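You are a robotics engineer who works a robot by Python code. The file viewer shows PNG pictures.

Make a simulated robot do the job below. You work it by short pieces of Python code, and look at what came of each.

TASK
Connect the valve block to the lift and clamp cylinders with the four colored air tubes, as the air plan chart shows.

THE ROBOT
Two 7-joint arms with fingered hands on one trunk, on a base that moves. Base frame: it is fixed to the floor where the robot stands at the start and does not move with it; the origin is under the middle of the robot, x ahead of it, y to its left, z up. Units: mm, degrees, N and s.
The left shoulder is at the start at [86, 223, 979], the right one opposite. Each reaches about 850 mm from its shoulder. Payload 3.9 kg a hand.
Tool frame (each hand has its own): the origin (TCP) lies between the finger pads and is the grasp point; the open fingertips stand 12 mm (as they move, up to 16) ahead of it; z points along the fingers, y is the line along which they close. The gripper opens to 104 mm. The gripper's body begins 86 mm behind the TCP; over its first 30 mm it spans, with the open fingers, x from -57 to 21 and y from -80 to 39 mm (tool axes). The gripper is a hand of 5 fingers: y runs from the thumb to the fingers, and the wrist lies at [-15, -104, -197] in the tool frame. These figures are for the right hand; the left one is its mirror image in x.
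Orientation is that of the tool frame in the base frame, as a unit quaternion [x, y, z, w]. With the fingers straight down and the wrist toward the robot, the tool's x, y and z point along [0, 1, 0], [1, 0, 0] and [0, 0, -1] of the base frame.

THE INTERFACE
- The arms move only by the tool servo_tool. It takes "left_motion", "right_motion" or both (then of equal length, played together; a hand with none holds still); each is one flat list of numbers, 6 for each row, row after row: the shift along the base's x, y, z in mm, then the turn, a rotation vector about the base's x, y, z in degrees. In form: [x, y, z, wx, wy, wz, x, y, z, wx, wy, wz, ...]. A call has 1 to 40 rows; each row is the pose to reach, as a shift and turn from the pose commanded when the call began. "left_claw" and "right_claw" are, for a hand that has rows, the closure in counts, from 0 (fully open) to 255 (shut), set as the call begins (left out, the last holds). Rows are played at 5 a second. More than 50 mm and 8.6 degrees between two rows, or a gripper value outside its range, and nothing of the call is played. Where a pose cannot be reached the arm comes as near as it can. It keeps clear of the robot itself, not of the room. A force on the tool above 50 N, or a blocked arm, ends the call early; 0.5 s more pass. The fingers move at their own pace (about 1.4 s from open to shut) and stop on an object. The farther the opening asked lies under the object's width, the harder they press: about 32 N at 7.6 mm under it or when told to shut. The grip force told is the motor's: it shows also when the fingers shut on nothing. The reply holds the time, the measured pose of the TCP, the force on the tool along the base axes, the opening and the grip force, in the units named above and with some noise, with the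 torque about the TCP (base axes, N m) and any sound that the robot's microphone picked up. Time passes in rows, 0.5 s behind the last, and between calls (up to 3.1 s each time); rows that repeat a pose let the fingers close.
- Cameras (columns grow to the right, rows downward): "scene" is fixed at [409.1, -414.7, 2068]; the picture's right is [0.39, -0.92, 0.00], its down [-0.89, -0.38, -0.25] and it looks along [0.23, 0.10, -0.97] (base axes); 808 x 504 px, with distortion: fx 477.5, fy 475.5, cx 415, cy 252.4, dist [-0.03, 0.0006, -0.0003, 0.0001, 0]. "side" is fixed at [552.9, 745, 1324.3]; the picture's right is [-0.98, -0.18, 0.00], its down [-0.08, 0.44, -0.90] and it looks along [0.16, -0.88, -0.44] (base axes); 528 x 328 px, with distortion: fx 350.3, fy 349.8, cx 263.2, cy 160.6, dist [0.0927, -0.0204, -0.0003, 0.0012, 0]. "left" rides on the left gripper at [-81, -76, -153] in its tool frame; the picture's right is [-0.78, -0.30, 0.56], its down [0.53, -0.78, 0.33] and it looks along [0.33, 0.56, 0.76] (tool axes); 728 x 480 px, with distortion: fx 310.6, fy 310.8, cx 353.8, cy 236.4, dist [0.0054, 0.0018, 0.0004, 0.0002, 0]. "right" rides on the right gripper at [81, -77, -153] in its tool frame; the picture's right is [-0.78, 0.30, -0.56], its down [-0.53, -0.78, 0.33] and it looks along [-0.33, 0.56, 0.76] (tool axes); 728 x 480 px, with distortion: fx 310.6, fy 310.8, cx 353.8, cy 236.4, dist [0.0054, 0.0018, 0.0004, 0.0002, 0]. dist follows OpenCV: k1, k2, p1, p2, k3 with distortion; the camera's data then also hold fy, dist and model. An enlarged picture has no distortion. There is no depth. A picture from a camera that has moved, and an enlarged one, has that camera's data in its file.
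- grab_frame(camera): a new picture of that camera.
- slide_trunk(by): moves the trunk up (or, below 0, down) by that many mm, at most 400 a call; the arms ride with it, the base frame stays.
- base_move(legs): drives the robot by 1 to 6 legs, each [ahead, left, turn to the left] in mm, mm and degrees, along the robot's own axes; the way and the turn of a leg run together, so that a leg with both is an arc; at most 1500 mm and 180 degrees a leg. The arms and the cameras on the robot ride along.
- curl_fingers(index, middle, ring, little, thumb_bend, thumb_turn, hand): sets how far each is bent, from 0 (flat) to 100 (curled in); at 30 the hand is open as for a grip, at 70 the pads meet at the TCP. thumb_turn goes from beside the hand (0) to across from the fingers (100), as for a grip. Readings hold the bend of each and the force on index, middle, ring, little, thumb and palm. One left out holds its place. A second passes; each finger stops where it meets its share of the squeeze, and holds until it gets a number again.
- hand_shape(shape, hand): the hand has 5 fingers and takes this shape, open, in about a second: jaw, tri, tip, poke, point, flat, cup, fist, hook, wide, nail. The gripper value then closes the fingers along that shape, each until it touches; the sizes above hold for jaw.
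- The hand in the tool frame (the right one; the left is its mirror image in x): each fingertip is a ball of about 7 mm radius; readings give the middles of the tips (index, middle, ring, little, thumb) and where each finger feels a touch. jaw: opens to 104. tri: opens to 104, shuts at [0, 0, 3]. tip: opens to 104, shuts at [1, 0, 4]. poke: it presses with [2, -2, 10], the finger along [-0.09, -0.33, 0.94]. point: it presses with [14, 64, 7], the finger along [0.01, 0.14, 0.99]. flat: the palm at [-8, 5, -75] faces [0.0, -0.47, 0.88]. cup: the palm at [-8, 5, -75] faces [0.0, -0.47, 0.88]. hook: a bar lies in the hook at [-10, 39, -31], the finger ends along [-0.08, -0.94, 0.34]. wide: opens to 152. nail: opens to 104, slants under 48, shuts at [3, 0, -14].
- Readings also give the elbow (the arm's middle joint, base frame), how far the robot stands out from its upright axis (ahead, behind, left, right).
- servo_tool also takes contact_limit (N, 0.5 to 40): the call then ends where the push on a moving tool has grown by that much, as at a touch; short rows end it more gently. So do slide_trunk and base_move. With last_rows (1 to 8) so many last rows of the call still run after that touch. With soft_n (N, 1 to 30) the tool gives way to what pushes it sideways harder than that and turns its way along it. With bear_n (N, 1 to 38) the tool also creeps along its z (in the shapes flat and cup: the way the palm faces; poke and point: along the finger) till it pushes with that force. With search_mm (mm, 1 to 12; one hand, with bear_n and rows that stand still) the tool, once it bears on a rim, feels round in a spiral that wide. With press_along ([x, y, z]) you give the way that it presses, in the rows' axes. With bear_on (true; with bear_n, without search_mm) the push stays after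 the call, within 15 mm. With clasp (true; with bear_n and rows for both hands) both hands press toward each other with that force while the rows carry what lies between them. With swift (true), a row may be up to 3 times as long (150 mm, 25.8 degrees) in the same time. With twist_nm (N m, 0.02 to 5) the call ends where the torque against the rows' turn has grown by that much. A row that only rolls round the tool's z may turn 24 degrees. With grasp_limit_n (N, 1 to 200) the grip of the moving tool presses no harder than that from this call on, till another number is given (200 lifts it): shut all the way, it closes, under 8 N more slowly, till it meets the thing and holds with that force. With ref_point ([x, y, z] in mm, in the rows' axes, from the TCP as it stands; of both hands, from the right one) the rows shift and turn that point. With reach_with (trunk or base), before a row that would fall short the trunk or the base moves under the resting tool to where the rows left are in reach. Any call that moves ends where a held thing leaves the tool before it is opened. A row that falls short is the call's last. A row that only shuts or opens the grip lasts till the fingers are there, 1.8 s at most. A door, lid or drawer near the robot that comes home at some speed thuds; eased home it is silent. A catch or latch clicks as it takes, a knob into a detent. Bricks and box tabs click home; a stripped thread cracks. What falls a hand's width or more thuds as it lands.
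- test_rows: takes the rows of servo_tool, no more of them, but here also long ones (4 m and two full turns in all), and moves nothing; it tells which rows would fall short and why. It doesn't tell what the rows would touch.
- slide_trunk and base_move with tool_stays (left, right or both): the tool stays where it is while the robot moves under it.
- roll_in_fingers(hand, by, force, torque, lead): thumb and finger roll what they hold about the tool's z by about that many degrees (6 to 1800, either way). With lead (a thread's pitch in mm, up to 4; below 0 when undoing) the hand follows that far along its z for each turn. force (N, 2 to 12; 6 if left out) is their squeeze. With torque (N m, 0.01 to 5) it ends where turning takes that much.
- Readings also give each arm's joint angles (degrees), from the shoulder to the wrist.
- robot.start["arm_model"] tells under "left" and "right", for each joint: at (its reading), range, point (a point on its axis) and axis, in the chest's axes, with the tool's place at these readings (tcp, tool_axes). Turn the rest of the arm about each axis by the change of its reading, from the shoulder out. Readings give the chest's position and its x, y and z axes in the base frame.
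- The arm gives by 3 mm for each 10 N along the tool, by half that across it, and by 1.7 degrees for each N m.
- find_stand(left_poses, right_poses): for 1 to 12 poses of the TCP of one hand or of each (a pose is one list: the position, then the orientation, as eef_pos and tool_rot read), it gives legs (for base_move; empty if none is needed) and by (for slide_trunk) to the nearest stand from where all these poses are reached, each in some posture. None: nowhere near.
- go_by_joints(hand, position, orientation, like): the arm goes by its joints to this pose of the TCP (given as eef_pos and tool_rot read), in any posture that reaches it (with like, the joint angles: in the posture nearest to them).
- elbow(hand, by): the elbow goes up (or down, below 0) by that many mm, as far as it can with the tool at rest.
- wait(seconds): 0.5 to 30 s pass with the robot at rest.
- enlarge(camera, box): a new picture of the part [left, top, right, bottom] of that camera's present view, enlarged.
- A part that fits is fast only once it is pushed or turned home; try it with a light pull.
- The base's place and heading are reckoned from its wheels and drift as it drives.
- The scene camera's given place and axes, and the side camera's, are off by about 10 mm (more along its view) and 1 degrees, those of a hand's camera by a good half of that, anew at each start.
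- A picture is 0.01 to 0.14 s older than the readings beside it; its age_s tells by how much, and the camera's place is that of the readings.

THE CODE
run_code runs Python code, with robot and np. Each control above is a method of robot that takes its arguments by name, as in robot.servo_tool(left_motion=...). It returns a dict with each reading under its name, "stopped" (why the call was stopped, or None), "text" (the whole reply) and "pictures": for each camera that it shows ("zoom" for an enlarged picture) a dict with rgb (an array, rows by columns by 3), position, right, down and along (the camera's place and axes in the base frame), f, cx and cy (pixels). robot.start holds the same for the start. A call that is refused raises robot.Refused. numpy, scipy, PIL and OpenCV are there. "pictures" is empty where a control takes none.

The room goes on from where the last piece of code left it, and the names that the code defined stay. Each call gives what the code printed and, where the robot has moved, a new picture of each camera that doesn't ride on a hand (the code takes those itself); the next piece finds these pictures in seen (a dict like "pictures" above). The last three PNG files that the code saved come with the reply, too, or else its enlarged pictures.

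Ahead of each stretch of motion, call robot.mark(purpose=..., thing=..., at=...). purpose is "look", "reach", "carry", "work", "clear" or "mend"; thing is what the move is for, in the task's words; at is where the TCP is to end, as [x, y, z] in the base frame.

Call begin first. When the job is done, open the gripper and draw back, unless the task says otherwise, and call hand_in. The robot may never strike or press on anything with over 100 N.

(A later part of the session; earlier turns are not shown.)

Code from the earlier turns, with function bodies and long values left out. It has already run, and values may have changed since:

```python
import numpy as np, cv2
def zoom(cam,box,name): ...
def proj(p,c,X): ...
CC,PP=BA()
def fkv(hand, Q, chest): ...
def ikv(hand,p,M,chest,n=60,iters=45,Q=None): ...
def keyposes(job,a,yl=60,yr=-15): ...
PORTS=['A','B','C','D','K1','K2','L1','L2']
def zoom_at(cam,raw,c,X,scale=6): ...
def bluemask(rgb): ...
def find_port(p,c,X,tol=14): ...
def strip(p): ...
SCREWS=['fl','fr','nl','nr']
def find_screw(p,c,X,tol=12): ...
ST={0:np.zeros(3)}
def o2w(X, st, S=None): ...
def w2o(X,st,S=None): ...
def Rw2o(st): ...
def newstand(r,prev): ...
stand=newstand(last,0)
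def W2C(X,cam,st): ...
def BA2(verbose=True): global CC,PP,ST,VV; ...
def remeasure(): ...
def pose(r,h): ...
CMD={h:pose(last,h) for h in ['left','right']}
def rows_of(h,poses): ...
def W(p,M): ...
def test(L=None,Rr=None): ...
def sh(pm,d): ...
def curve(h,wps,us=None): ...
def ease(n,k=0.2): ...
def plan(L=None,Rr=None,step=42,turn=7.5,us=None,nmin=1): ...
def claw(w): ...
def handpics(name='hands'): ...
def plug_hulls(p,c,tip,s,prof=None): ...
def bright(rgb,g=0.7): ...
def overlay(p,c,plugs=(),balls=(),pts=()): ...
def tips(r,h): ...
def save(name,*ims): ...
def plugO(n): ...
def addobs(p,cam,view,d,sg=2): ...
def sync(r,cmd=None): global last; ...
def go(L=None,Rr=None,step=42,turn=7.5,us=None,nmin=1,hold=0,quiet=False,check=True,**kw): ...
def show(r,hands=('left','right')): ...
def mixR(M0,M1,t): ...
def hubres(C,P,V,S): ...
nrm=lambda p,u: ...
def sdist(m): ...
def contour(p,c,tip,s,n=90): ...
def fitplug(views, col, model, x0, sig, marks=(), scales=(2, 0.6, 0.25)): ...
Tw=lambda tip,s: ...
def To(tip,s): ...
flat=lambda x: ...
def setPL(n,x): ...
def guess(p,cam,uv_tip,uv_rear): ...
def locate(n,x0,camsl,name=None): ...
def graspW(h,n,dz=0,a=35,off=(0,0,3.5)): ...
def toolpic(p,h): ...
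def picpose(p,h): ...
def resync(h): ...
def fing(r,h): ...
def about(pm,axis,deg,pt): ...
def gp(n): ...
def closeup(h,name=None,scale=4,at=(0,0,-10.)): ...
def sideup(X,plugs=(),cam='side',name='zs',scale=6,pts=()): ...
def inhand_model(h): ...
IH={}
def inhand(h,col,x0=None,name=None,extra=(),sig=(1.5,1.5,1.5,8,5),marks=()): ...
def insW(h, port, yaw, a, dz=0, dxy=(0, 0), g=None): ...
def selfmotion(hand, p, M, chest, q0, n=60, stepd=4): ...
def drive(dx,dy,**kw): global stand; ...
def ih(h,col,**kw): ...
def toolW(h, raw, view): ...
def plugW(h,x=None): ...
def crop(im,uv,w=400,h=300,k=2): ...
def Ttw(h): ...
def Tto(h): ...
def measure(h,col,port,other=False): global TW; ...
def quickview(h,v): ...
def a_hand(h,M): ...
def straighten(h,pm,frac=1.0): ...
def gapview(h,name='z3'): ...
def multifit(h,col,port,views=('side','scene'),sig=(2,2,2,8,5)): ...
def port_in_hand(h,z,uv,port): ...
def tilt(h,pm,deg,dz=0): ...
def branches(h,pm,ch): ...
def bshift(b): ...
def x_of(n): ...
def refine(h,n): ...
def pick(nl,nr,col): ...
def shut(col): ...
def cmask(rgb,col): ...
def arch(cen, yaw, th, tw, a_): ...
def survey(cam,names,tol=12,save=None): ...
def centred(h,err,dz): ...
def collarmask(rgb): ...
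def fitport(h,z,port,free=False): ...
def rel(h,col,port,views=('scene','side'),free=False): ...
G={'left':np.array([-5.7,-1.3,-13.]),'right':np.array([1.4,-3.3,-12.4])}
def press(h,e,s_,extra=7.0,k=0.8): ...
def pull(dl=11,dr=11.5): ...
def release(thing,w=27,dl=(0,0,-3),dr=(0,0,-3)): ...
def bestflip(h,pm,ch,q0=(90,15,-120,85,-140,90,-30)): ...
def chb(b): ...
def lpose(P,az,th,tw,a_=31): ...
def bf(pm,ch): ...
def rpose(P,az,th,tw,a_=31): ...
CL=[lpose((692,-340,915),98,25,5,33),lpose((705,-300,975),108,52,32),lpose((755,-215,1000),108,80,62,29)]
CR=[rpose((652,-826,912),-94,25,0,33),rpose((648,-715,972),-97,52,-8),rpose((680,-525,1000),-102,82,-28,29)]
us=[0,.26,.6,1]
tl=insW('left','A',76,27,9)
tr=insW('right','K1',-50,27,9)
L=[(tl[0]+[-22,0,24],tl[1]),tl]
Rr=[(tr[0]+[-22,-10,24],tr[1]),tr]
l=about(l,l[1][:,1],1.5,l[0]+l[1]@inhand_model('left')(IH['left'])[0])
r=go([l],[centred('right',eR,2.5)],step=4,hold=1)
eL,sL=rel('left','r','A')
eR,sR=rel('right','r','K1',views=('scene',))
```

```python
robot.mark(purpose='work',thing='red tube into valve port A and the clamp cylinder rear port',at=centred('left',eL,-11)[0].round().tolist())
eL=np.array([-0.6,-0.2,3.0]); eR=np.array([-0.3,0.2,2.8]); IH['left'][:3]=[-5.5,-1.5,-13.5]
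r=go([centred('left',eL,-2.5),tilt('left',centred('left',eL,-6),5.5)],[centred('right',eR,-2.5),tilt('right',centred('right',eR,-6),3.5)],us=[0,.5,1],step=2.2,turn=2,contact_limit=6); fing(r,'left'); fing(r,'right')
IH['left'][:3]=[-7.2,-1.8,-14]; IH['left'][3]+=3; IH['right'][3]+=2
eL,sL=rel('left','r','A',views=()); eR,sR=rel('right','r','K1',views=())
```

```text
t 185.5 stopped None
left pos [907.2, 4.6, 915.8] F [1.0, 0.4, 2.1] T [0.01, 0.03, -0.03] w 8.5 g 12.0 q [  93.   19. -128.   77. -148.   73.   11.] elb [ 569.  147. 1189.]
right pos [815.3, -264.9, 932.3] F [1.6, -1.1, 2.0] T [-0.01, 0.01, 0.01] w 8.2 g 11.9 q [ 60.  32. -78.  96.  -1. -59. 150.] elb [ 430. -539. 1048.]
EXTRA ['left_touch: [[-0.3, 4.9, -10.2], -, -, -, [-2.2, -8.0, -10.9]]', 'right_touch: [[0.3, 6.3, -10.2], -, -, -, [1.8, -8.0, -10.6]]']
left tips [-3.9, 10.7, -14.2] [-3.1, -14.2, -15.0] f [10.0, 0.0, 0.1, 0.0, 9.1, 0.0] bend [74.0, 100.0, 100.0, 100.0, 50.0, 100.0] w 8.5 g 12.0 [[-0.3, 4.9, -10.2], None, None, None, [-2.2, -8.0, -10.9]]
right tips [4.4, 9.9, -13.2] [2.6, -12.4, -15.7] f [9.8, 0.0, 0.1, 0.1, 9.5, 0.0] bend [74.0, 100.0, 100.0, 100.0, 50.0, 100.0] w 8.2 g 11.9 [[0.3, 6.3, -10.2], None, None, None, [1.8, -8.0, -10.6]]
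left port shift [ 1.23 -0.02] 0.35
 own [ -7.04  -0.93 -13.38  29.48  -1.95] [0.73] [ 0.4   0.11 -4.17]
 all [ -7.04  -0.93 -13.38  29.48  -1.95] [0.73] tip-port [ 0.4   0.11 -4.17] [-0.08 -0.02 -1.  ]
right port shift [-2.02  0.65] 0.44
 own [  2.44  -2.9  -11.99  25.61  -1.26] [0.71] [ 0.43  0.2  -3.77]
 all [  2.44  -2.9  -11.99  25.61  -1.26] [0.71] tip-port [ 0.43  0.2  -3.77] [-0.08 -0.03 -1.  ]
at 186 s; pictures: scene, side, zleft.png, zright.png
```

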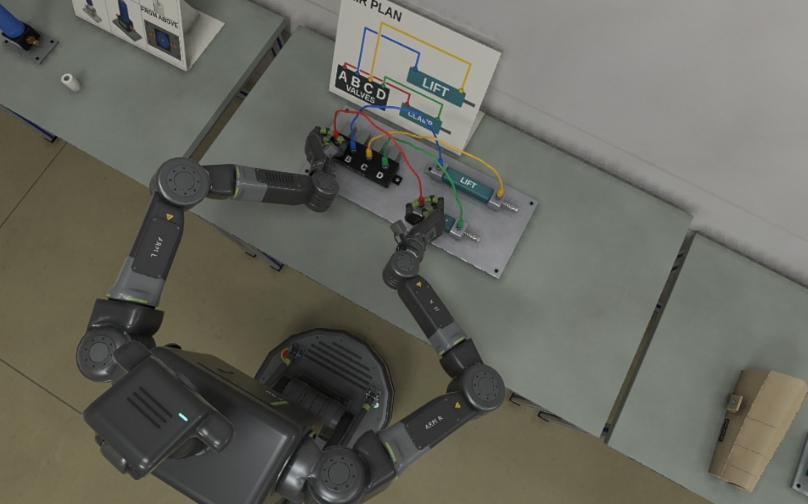

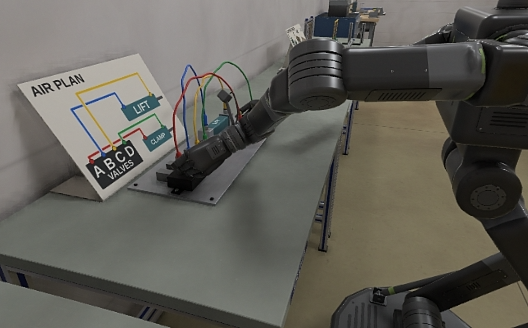

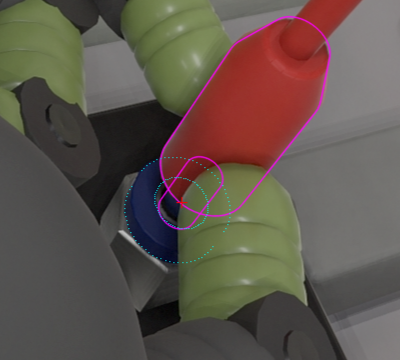

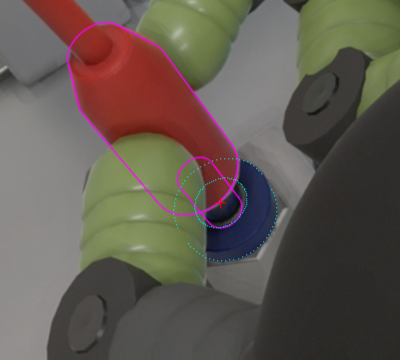

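```python
robot.mark(purpose='work',thing='red tube into valve port A',at=centred('left',eL,-11)[0].round().tolist())
r=press('left',eL,sL,extra=7.5,k=1.0); fl_=r['left_ft_force'][2]
if 'snap' in r['text']:
    robot.mark(purpose='work',thing='red tube into the clamp cylinder rear port',at=centred('right',eR,-11)[0].round().tolist())
    r=press('right',eR,sR,extra=8,k=1.0)
    if 'snap' in r['text']: r=pull(11+(fl_-12)*.55,11.5+(r['right_ft_force'][2]-10)*.55)
```

```text
t 187.7 stopped None
left pos [904.3, 5.1, 908.2] F [2.4, 2.1, 14.0] T [0.06, 0.1, 0.0] w 8.2 g 24.4 q [  91.   19. -128.   76. -149.   73.   12.] elb [ 570.  147. 1184.]
EXTRA ['left_touch: [[-1.0, 5.0, -10.5], -, -, -, [-4.9, -7.7, -11.0]]', 'right_touch: [[1.9, 6.0, -10.0], -, -, -, [3.0, -7.4, -11.2]]']
left tips [-3.9, 10.7, -14.2] [-6.1, -13.4, -15.0] f [23.9, 0.1, 0.0, 0.0, 23.3, 0.0] bend [75.0, 100.0, 100.0, 100.0, 50.0, 100.0] w 8.2 g 24.4 [[-1.0, 5.0, -10.5], None, None, None, [-4.9, -7.7, -11.0]]
at 188 s; pictures: scene, side, gleft.png
```

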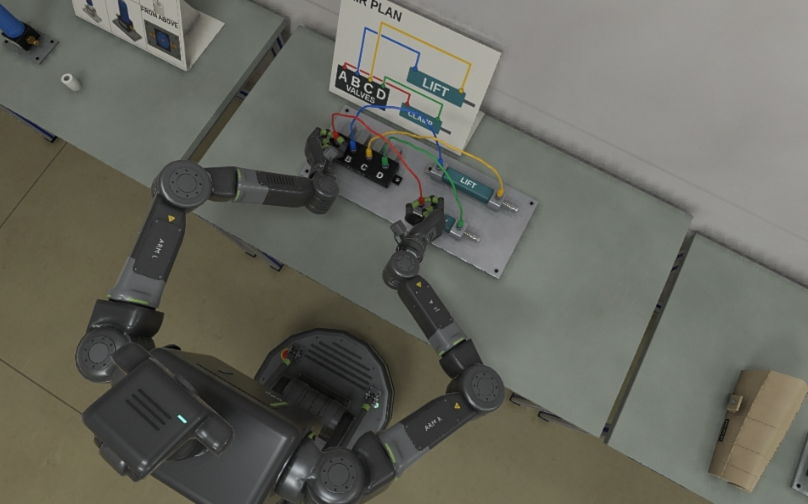

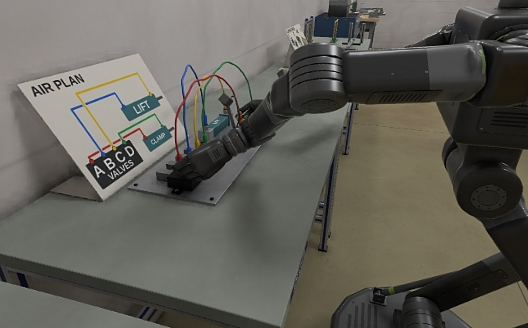

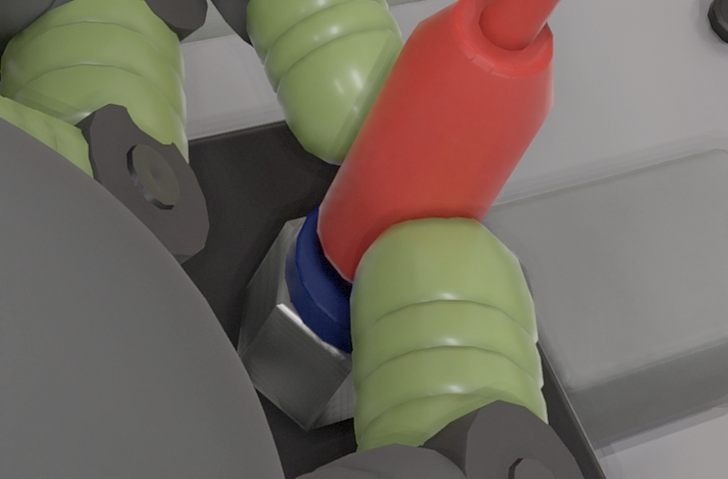

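```python
p,M=CMD['left']
r=go([(p+[0.6,0.5,-4],M)],None,step=1.6,contact_limit=12,hold=1); fing(r,'left'); gapview('left','gleft'); fl_=r['left_ft_force'][2]
if 'snap' in r['text']:
    robot.mark(purpose='work',thing='red tube into the clamp cylinder rear port',at=centred('right',eR,-11)[0].round().tolist())
    r=press('right',eR,sR,extra=9,k=0.7)
    if 'snap' in r['text']: r=pull(11+(fl_-12)*.55,11.5+(r['right_ft_force'][2]-10)*.55)
```

```text
t 188.7 stopped None
left pos [904.7, 5.1, 903.0] F [1.0, 1.0, 14.0] T [0.08, 0.1, 0.0] w 8.4 g 23.8 q [  91.   18. -128.   75. -149.   72.   12.] elb [ 568.  144. 1178.]
EXTRA ['left_touch: [[-1.0, 5.3, -10.0], -, -, -, [-5.2, -7.6, -12.2]]', 'right_touch: [[2.0, 5.4, -10.4], -, -, -, [2.9, -8.0, -10.4]]', 'heard: snap']
left tips [-5.2, 9.6, -14.3] [-6.1, -13.4, -15.0] f [29.2, 0.1, 0.0, 0.0, 24.4, 0.1] bend [75.0, 100.0, 100.0, 100.0, 50.0, 100.0] w 8.4 g 23.8 [[-1.0, 5.3, -10.0], None, None, None, [-5.2, -7.6, -12.2]]
t 190.7 stopped None
right pos [815.3, -266.5, 925.5] F [2.3, 0.6, 16.2] T [-0.11, 0.08, 0.02] w 8.4 g 24.0 q [ 58.  32. -78.  95.  -3. -58. 150.] elb [ 428. -539. 1042.]
EXTRA ['left_touch: [[-0.2, 4.4, -9.6], -, -, -, [-3.8, -8.1, -10.5]]', 'right_touch: [[0.7, 5.7, -9.9], -, -, -, [5.1, -7.2, -10.6]]']
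right tips [3.1, 9.6, -13.7] [5.9, -11.9, -14.8] f [23.3, 0.0, 0.1, 0.1, 23.3, 0.0] bend [75.0, 100.0, 100.0, 100.0, 50.0, 100.0] w 8.4 g 24.0 [[0.7, 5.7, -9.9], None, None, None, [5.1, -7.2, -10.6]]
at 191 s; pictures: scene, side, gleft.png, gright.png
```

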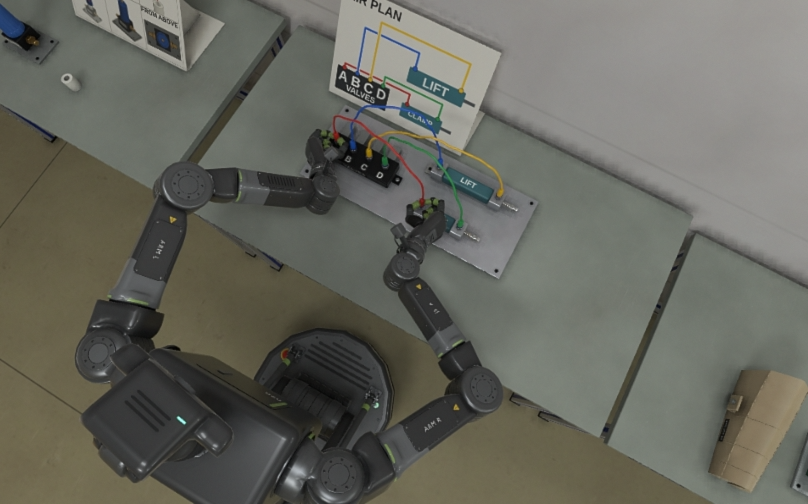

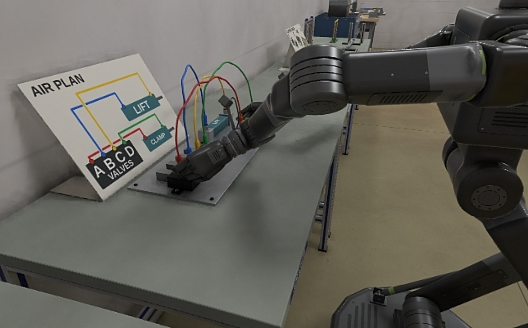

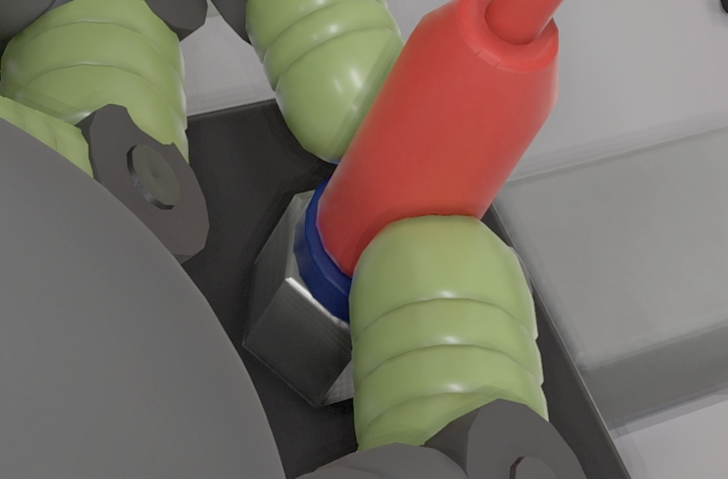

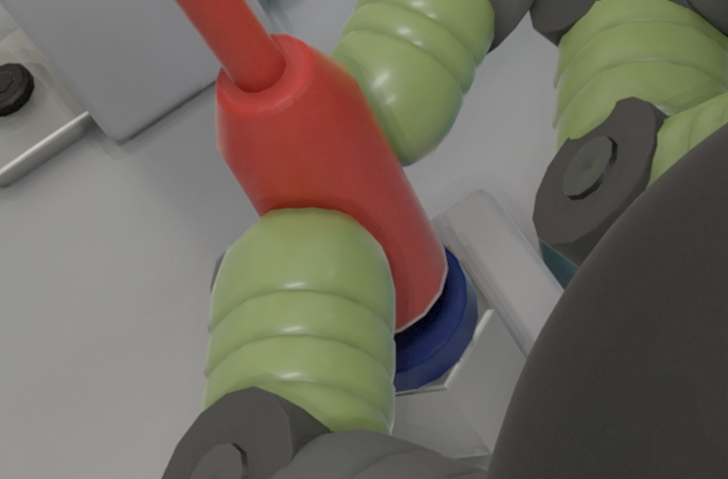

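```python
p,M=CMD['right']
r=go(None,[(p+[0.6,0.2,-3.5],M)],step=1.6,contact_limit=12,hold=1); fing(r,'right'); gapview('right','gright')
if 'snap' in r['text']: r=pull(11+(r['left_ft_force'][2]-12)*.6,11.5+(r['right_ft_force'][2]-10)*.55)
```

```text
t 191.7 stopped None
right pos [813.2, -266.8, 921.8] F [0.5, -1.0, 16.2] T [-0.13, 0.07, -0.01] w 8.8 g 23.9 q [ 58.  32. -78.  95.  -4. -58. 150.] elb [ 422. -535. 1036.]
EXTRA ['left_touch: [[0.0, 5.4, -9.2], -, -, -, [-3.0, -8.4, -11.5]]', 'right_touch: [[0.6, 6.5, -10.1], -, -, -, [4.5, -7.5, -12.5]]', 'heard: snap']
right tips [3.1, 9.6, -13.7] [5.9, -11.9, -14.8] f [23.9, 0.0, 0.0, 0.0, 24.7, 0.1] bend [75.0, 100.0, 100.0, 100.0, 50.0, 100.0] w 8.8 g 23.9 [[0.6, 6.5, -10.1], None, None, None, [4.5, -7.5, -12.5]]
t 193.6 stopped None
left pos [905.0, 1.0, 906.1] F [2.9, -1.4, -1.5] T [-0.09, -0.01, 0.06] w 5.6 g 23.8 q [  92.   19. -128.   76. -149.   73.   11.] elb [ 568.  143. 1182.]
right pos [814.4, -264.9, 926.8] F [1.1, 2.3, 1.0] T [0.04, 0.02, 0.0] w 5.9 g 24.1 q [ 58.  32. -77.  96.  -2. -59. 149.] elb [ 424. -538. 1044.]
EXTRA ['left_mean force: [3.86, -1.68, -1.42]', 'left_touch: [[-1.4, 5.5, -8.3], -, -, -, [0.7, -7.3, -10.2]]', 'right_mean force: [-0.27, 2.25, -1.73]', 'right_touch: [[0.8, 5.5, -10.1], -, -, -, [-2.7, -8.6, -9.3]]']
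at 194 s; pictures: scene, side, gleft.png, gright.png
```

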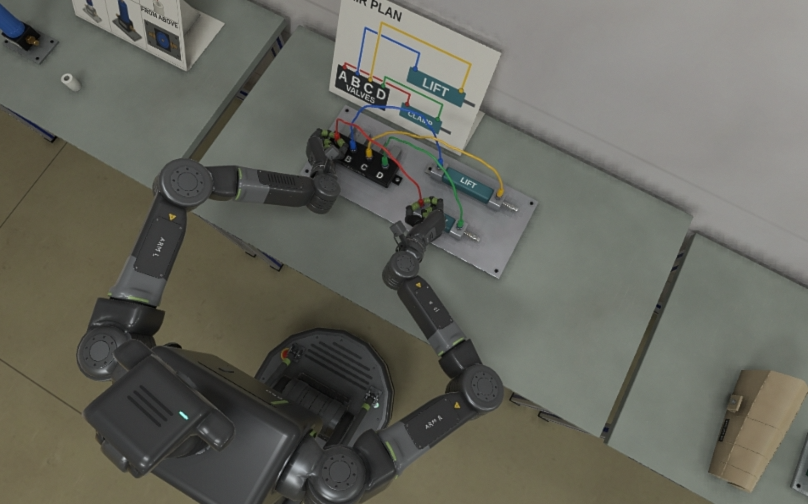

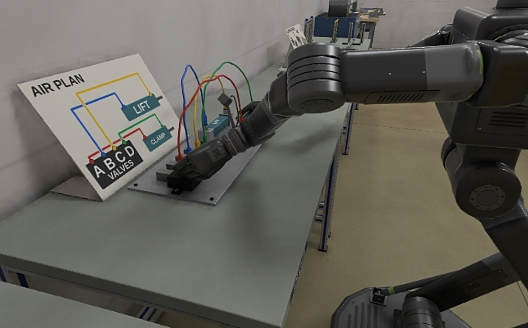

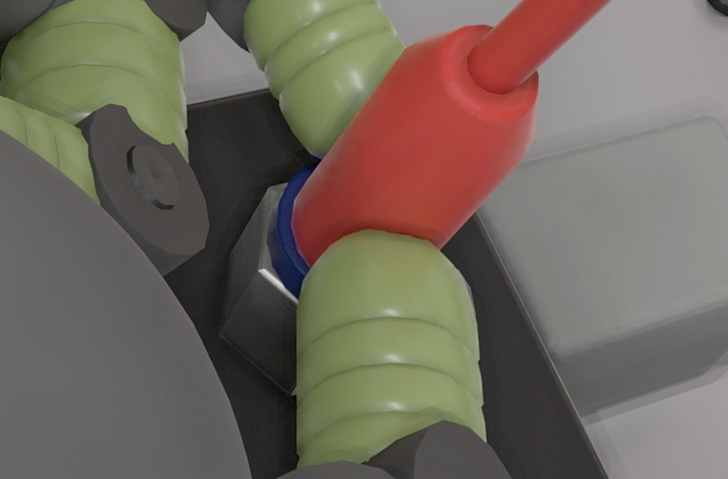

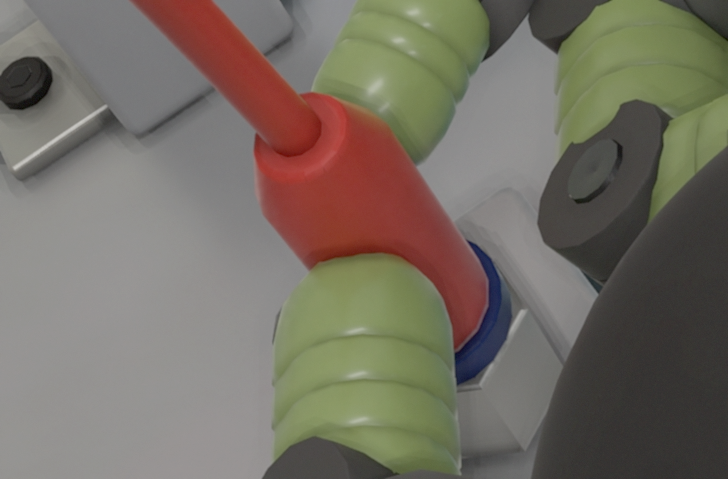

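```python
release('red tube',w=26,dl=(0,0,-2),dr=(0,0,-2))
pl,Ml=CMD['left']; pr,Mr=CMD['right']
L=[(pl-45*Ml[:,2]+[0,0,6],Ml),(pl+[-150,20,110],Ml)]; Rr=[(pr-45*Mr[:,2]+[0,0,6],Mr),(pr+[-125,-130,100],Mr)]
robot.mark(purpose='clear',thing='red tube',at=L[-1][0].round().tolist())
r=go(L,Rr,us=[0,.3,1],step=30)
a1=sideup((PP['B']+PP['C'])/2+[0,0,15],name='f1',scale=5)
a2=sideup((PP['K1']+PP['L2'])/2+[0,0,15],name='f2',scale=4)
zoom('scene',[300,60,540,260],'f3')
```

```text
t 195.5 stopped None
left pos [902.8, 2.0, 905.6] F [0.6, 0.3, 1.0] T [0.0, 0.01, 0.0] w 26.1 g 0.1 q [  92.   19. -128.   76. -149.   73.   11.] elb [ 568.  143. 1182.]
right pos [814.9, -265.6, 925.2] F [-0.4, 0.9, 0.0] T [-0.01, -0.01, 0.02] w 26.7 g 0.1 q [ 58.  32. -77.  96.  -2. -59. 149.] elb [ 424. -539. 1038.]
left tips [-1.8, 21.1, -13.9] [-1.0, -20.9, -15.1] f [0.0, 0.0, 0.0, 0.0, 0.0, 0.0] bend [71.0, 93.0, 95.0, 97.0, 50.0, 100.0] w 26.1 g 0.1 None
right tips [1.6, 20.8, -14.2] [1.9, -21.9, -14.6] f [0.0, 0.0, 0.1, 0.0, 0.1, 0.0] bend [71.0, 93.0, 96.0, 96.0, 50.0, 100.0] w 26.7 g 0.1 None
t 198.0 stopped None
left pos [755.8, 21.4, 1015.1] F [-0.4, -0.4, -0.7] T [0.02, 0.0, -0.02] w 26.0 g 0.0 q [ 109.   33. -127.  120. -144.   97.   18.] elb [ 537.  222. 1271.]
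right pos [689.1, -394.2, 1025.2] F [0.7, -0.7, 0.0] T [0.0, -0.03, -0.02] w 26.6 g 0.0 q [ 59.  67. -71. 130.  11. -59. 146.] elb [ 295. -661. 1122.]
f3 {'position': array([ 409.1, -414.7, 2068. ]), 'right': array([ 0.39, -0.92,  0.  ]), 'down': array([-0.89, -0.38, -0.25]), 'along': array([ 0.23,  0.1 , -0.97]), 'f': 1196.6, 'cx': 391.2, 'cy': 487.3, 'age_s': 0.04, 'rgb': (507, 808, 3)}
at 198 s; pictures: scene, side, f1.png, f2.png, f3.png
```

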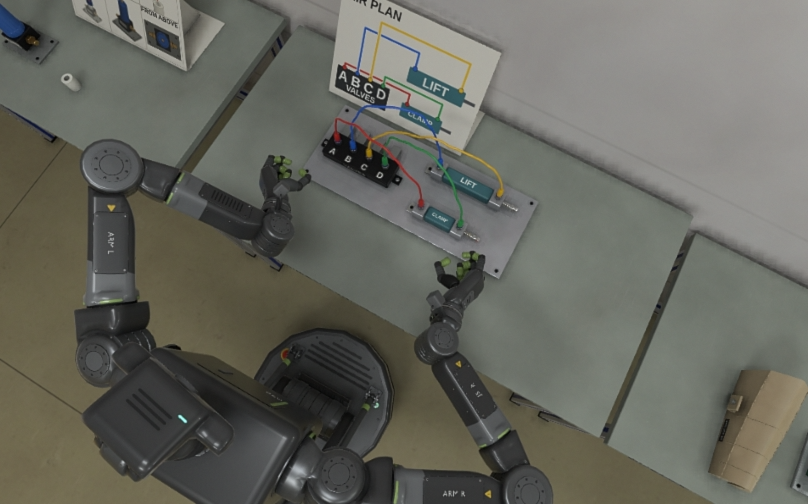

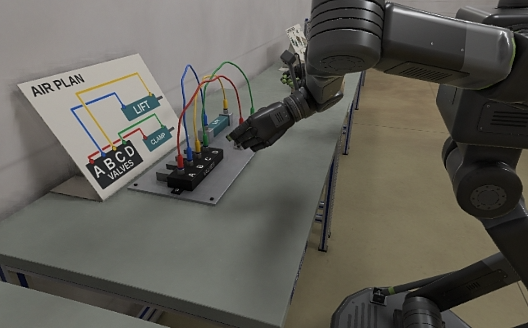

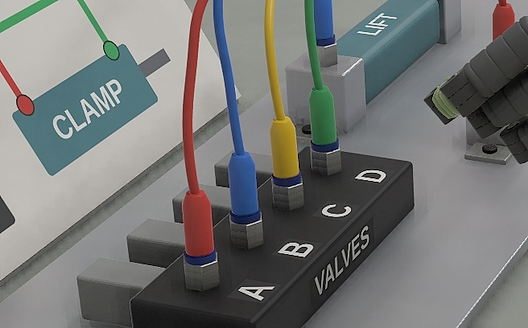

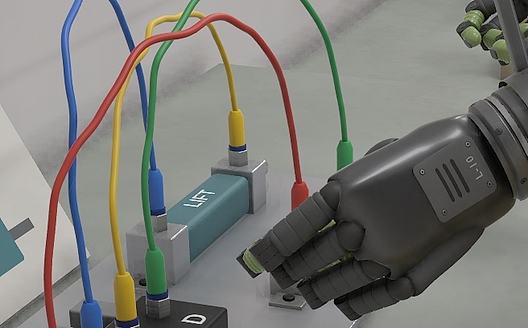

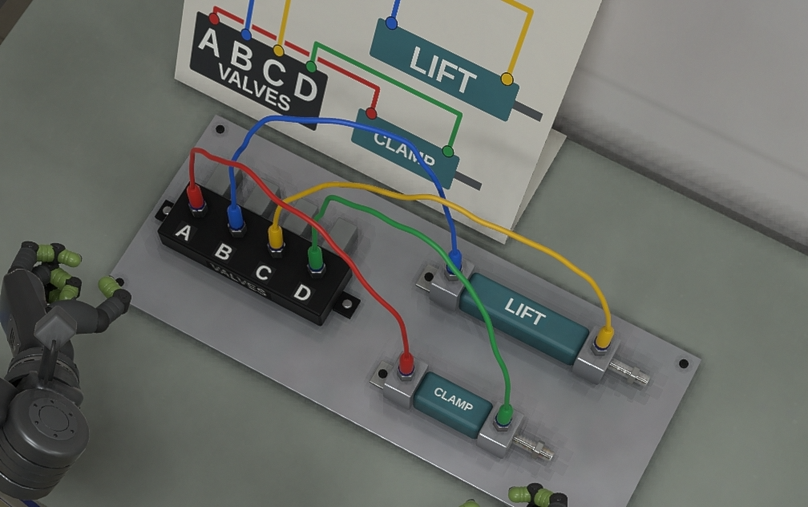

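```python
robot.mark(purpose='clear',thing='air tubes',at=(CMD['left'][0]+[-30,0,15]).round().tolist())
pl,Ml=CMD['left']; pr,Mr=CMD['right']
r=go([(pl+[-20,0,10],Ml)],[(pr+[-20,-5,10],Mr)],nmin=5,left_claw=0,right_claw=0)
rr=robot.grab_frame(camera='right')['pictures']['right']; ims=[]
for n in ['K1','K2','L1','L2']:
    X=w2o(PP[n]+[0,0,8],stand); z=zoom_at('right',rr,CC['right'],X,scale=6)
    if z is not None: ims.append(crop(bright(z['rgb']),proj(z,CC['right'],X),300,300,1))
save('f1',np.hstack(ims))
ll=robot.grab_frame(camera='left')['pictures']['left']; ims=[]
for n in 'ABCD':
    X=w2o(PP[n]+[0,0,8],stand); z=zoom_at('left',ll,CC['left'],X,scale=6)
    if z is not None: ims.append(crop(bright(z['rgb']),proj(z,CC['left'],X),300,300,1))
save('f2',np.hstack(ims))
```

```text
t 200.2 stopped None
left pos [734.0, 22.9, 1026.4] F [-0.3, 0.1, -0.2] T [0.0, 0.02, 0.04] w 103.8 g 0.1 q [ 110.   33. -127.  125. -143.  100.   19.] elb [ 533.  230. 1277.]
right pos [669.3, -401.2, 1036.1] F [-0.2, 0.0, 0.5] T [-0.01, -0.02, -0.01] w 95.1 g 0.0 q [ 60.  71. -72. 133.  12. -58. 148.] elb [ 274. -672. 1139.]
at 201 s; pictures: scene, side, f1.png, f2.png
```

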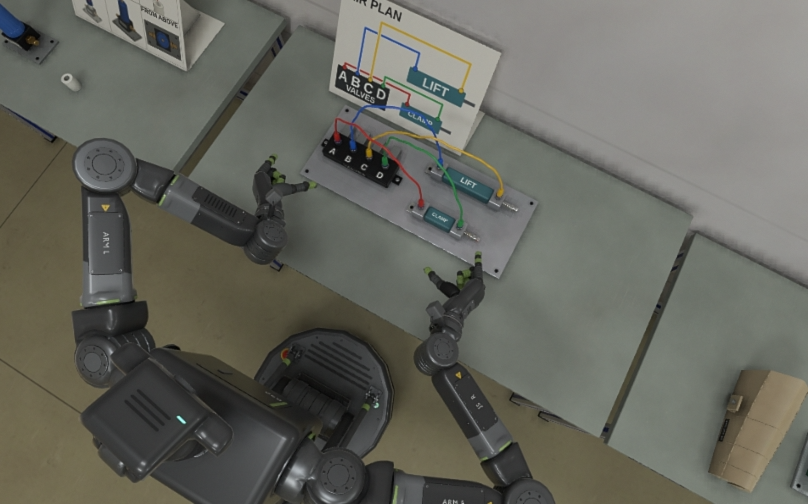

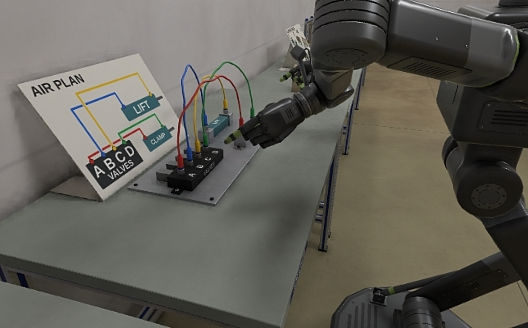

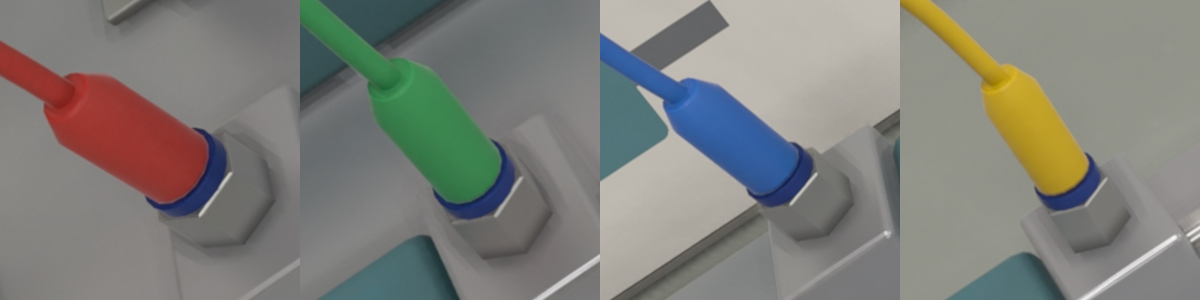

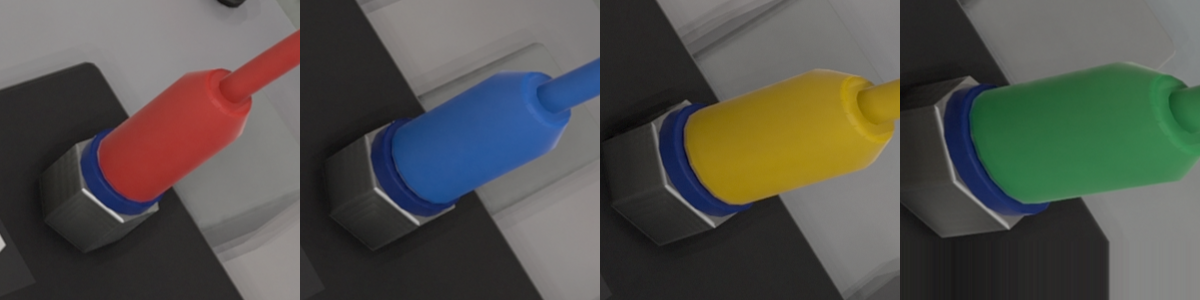

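Request:
hand_in()

```text
Handed in.
```

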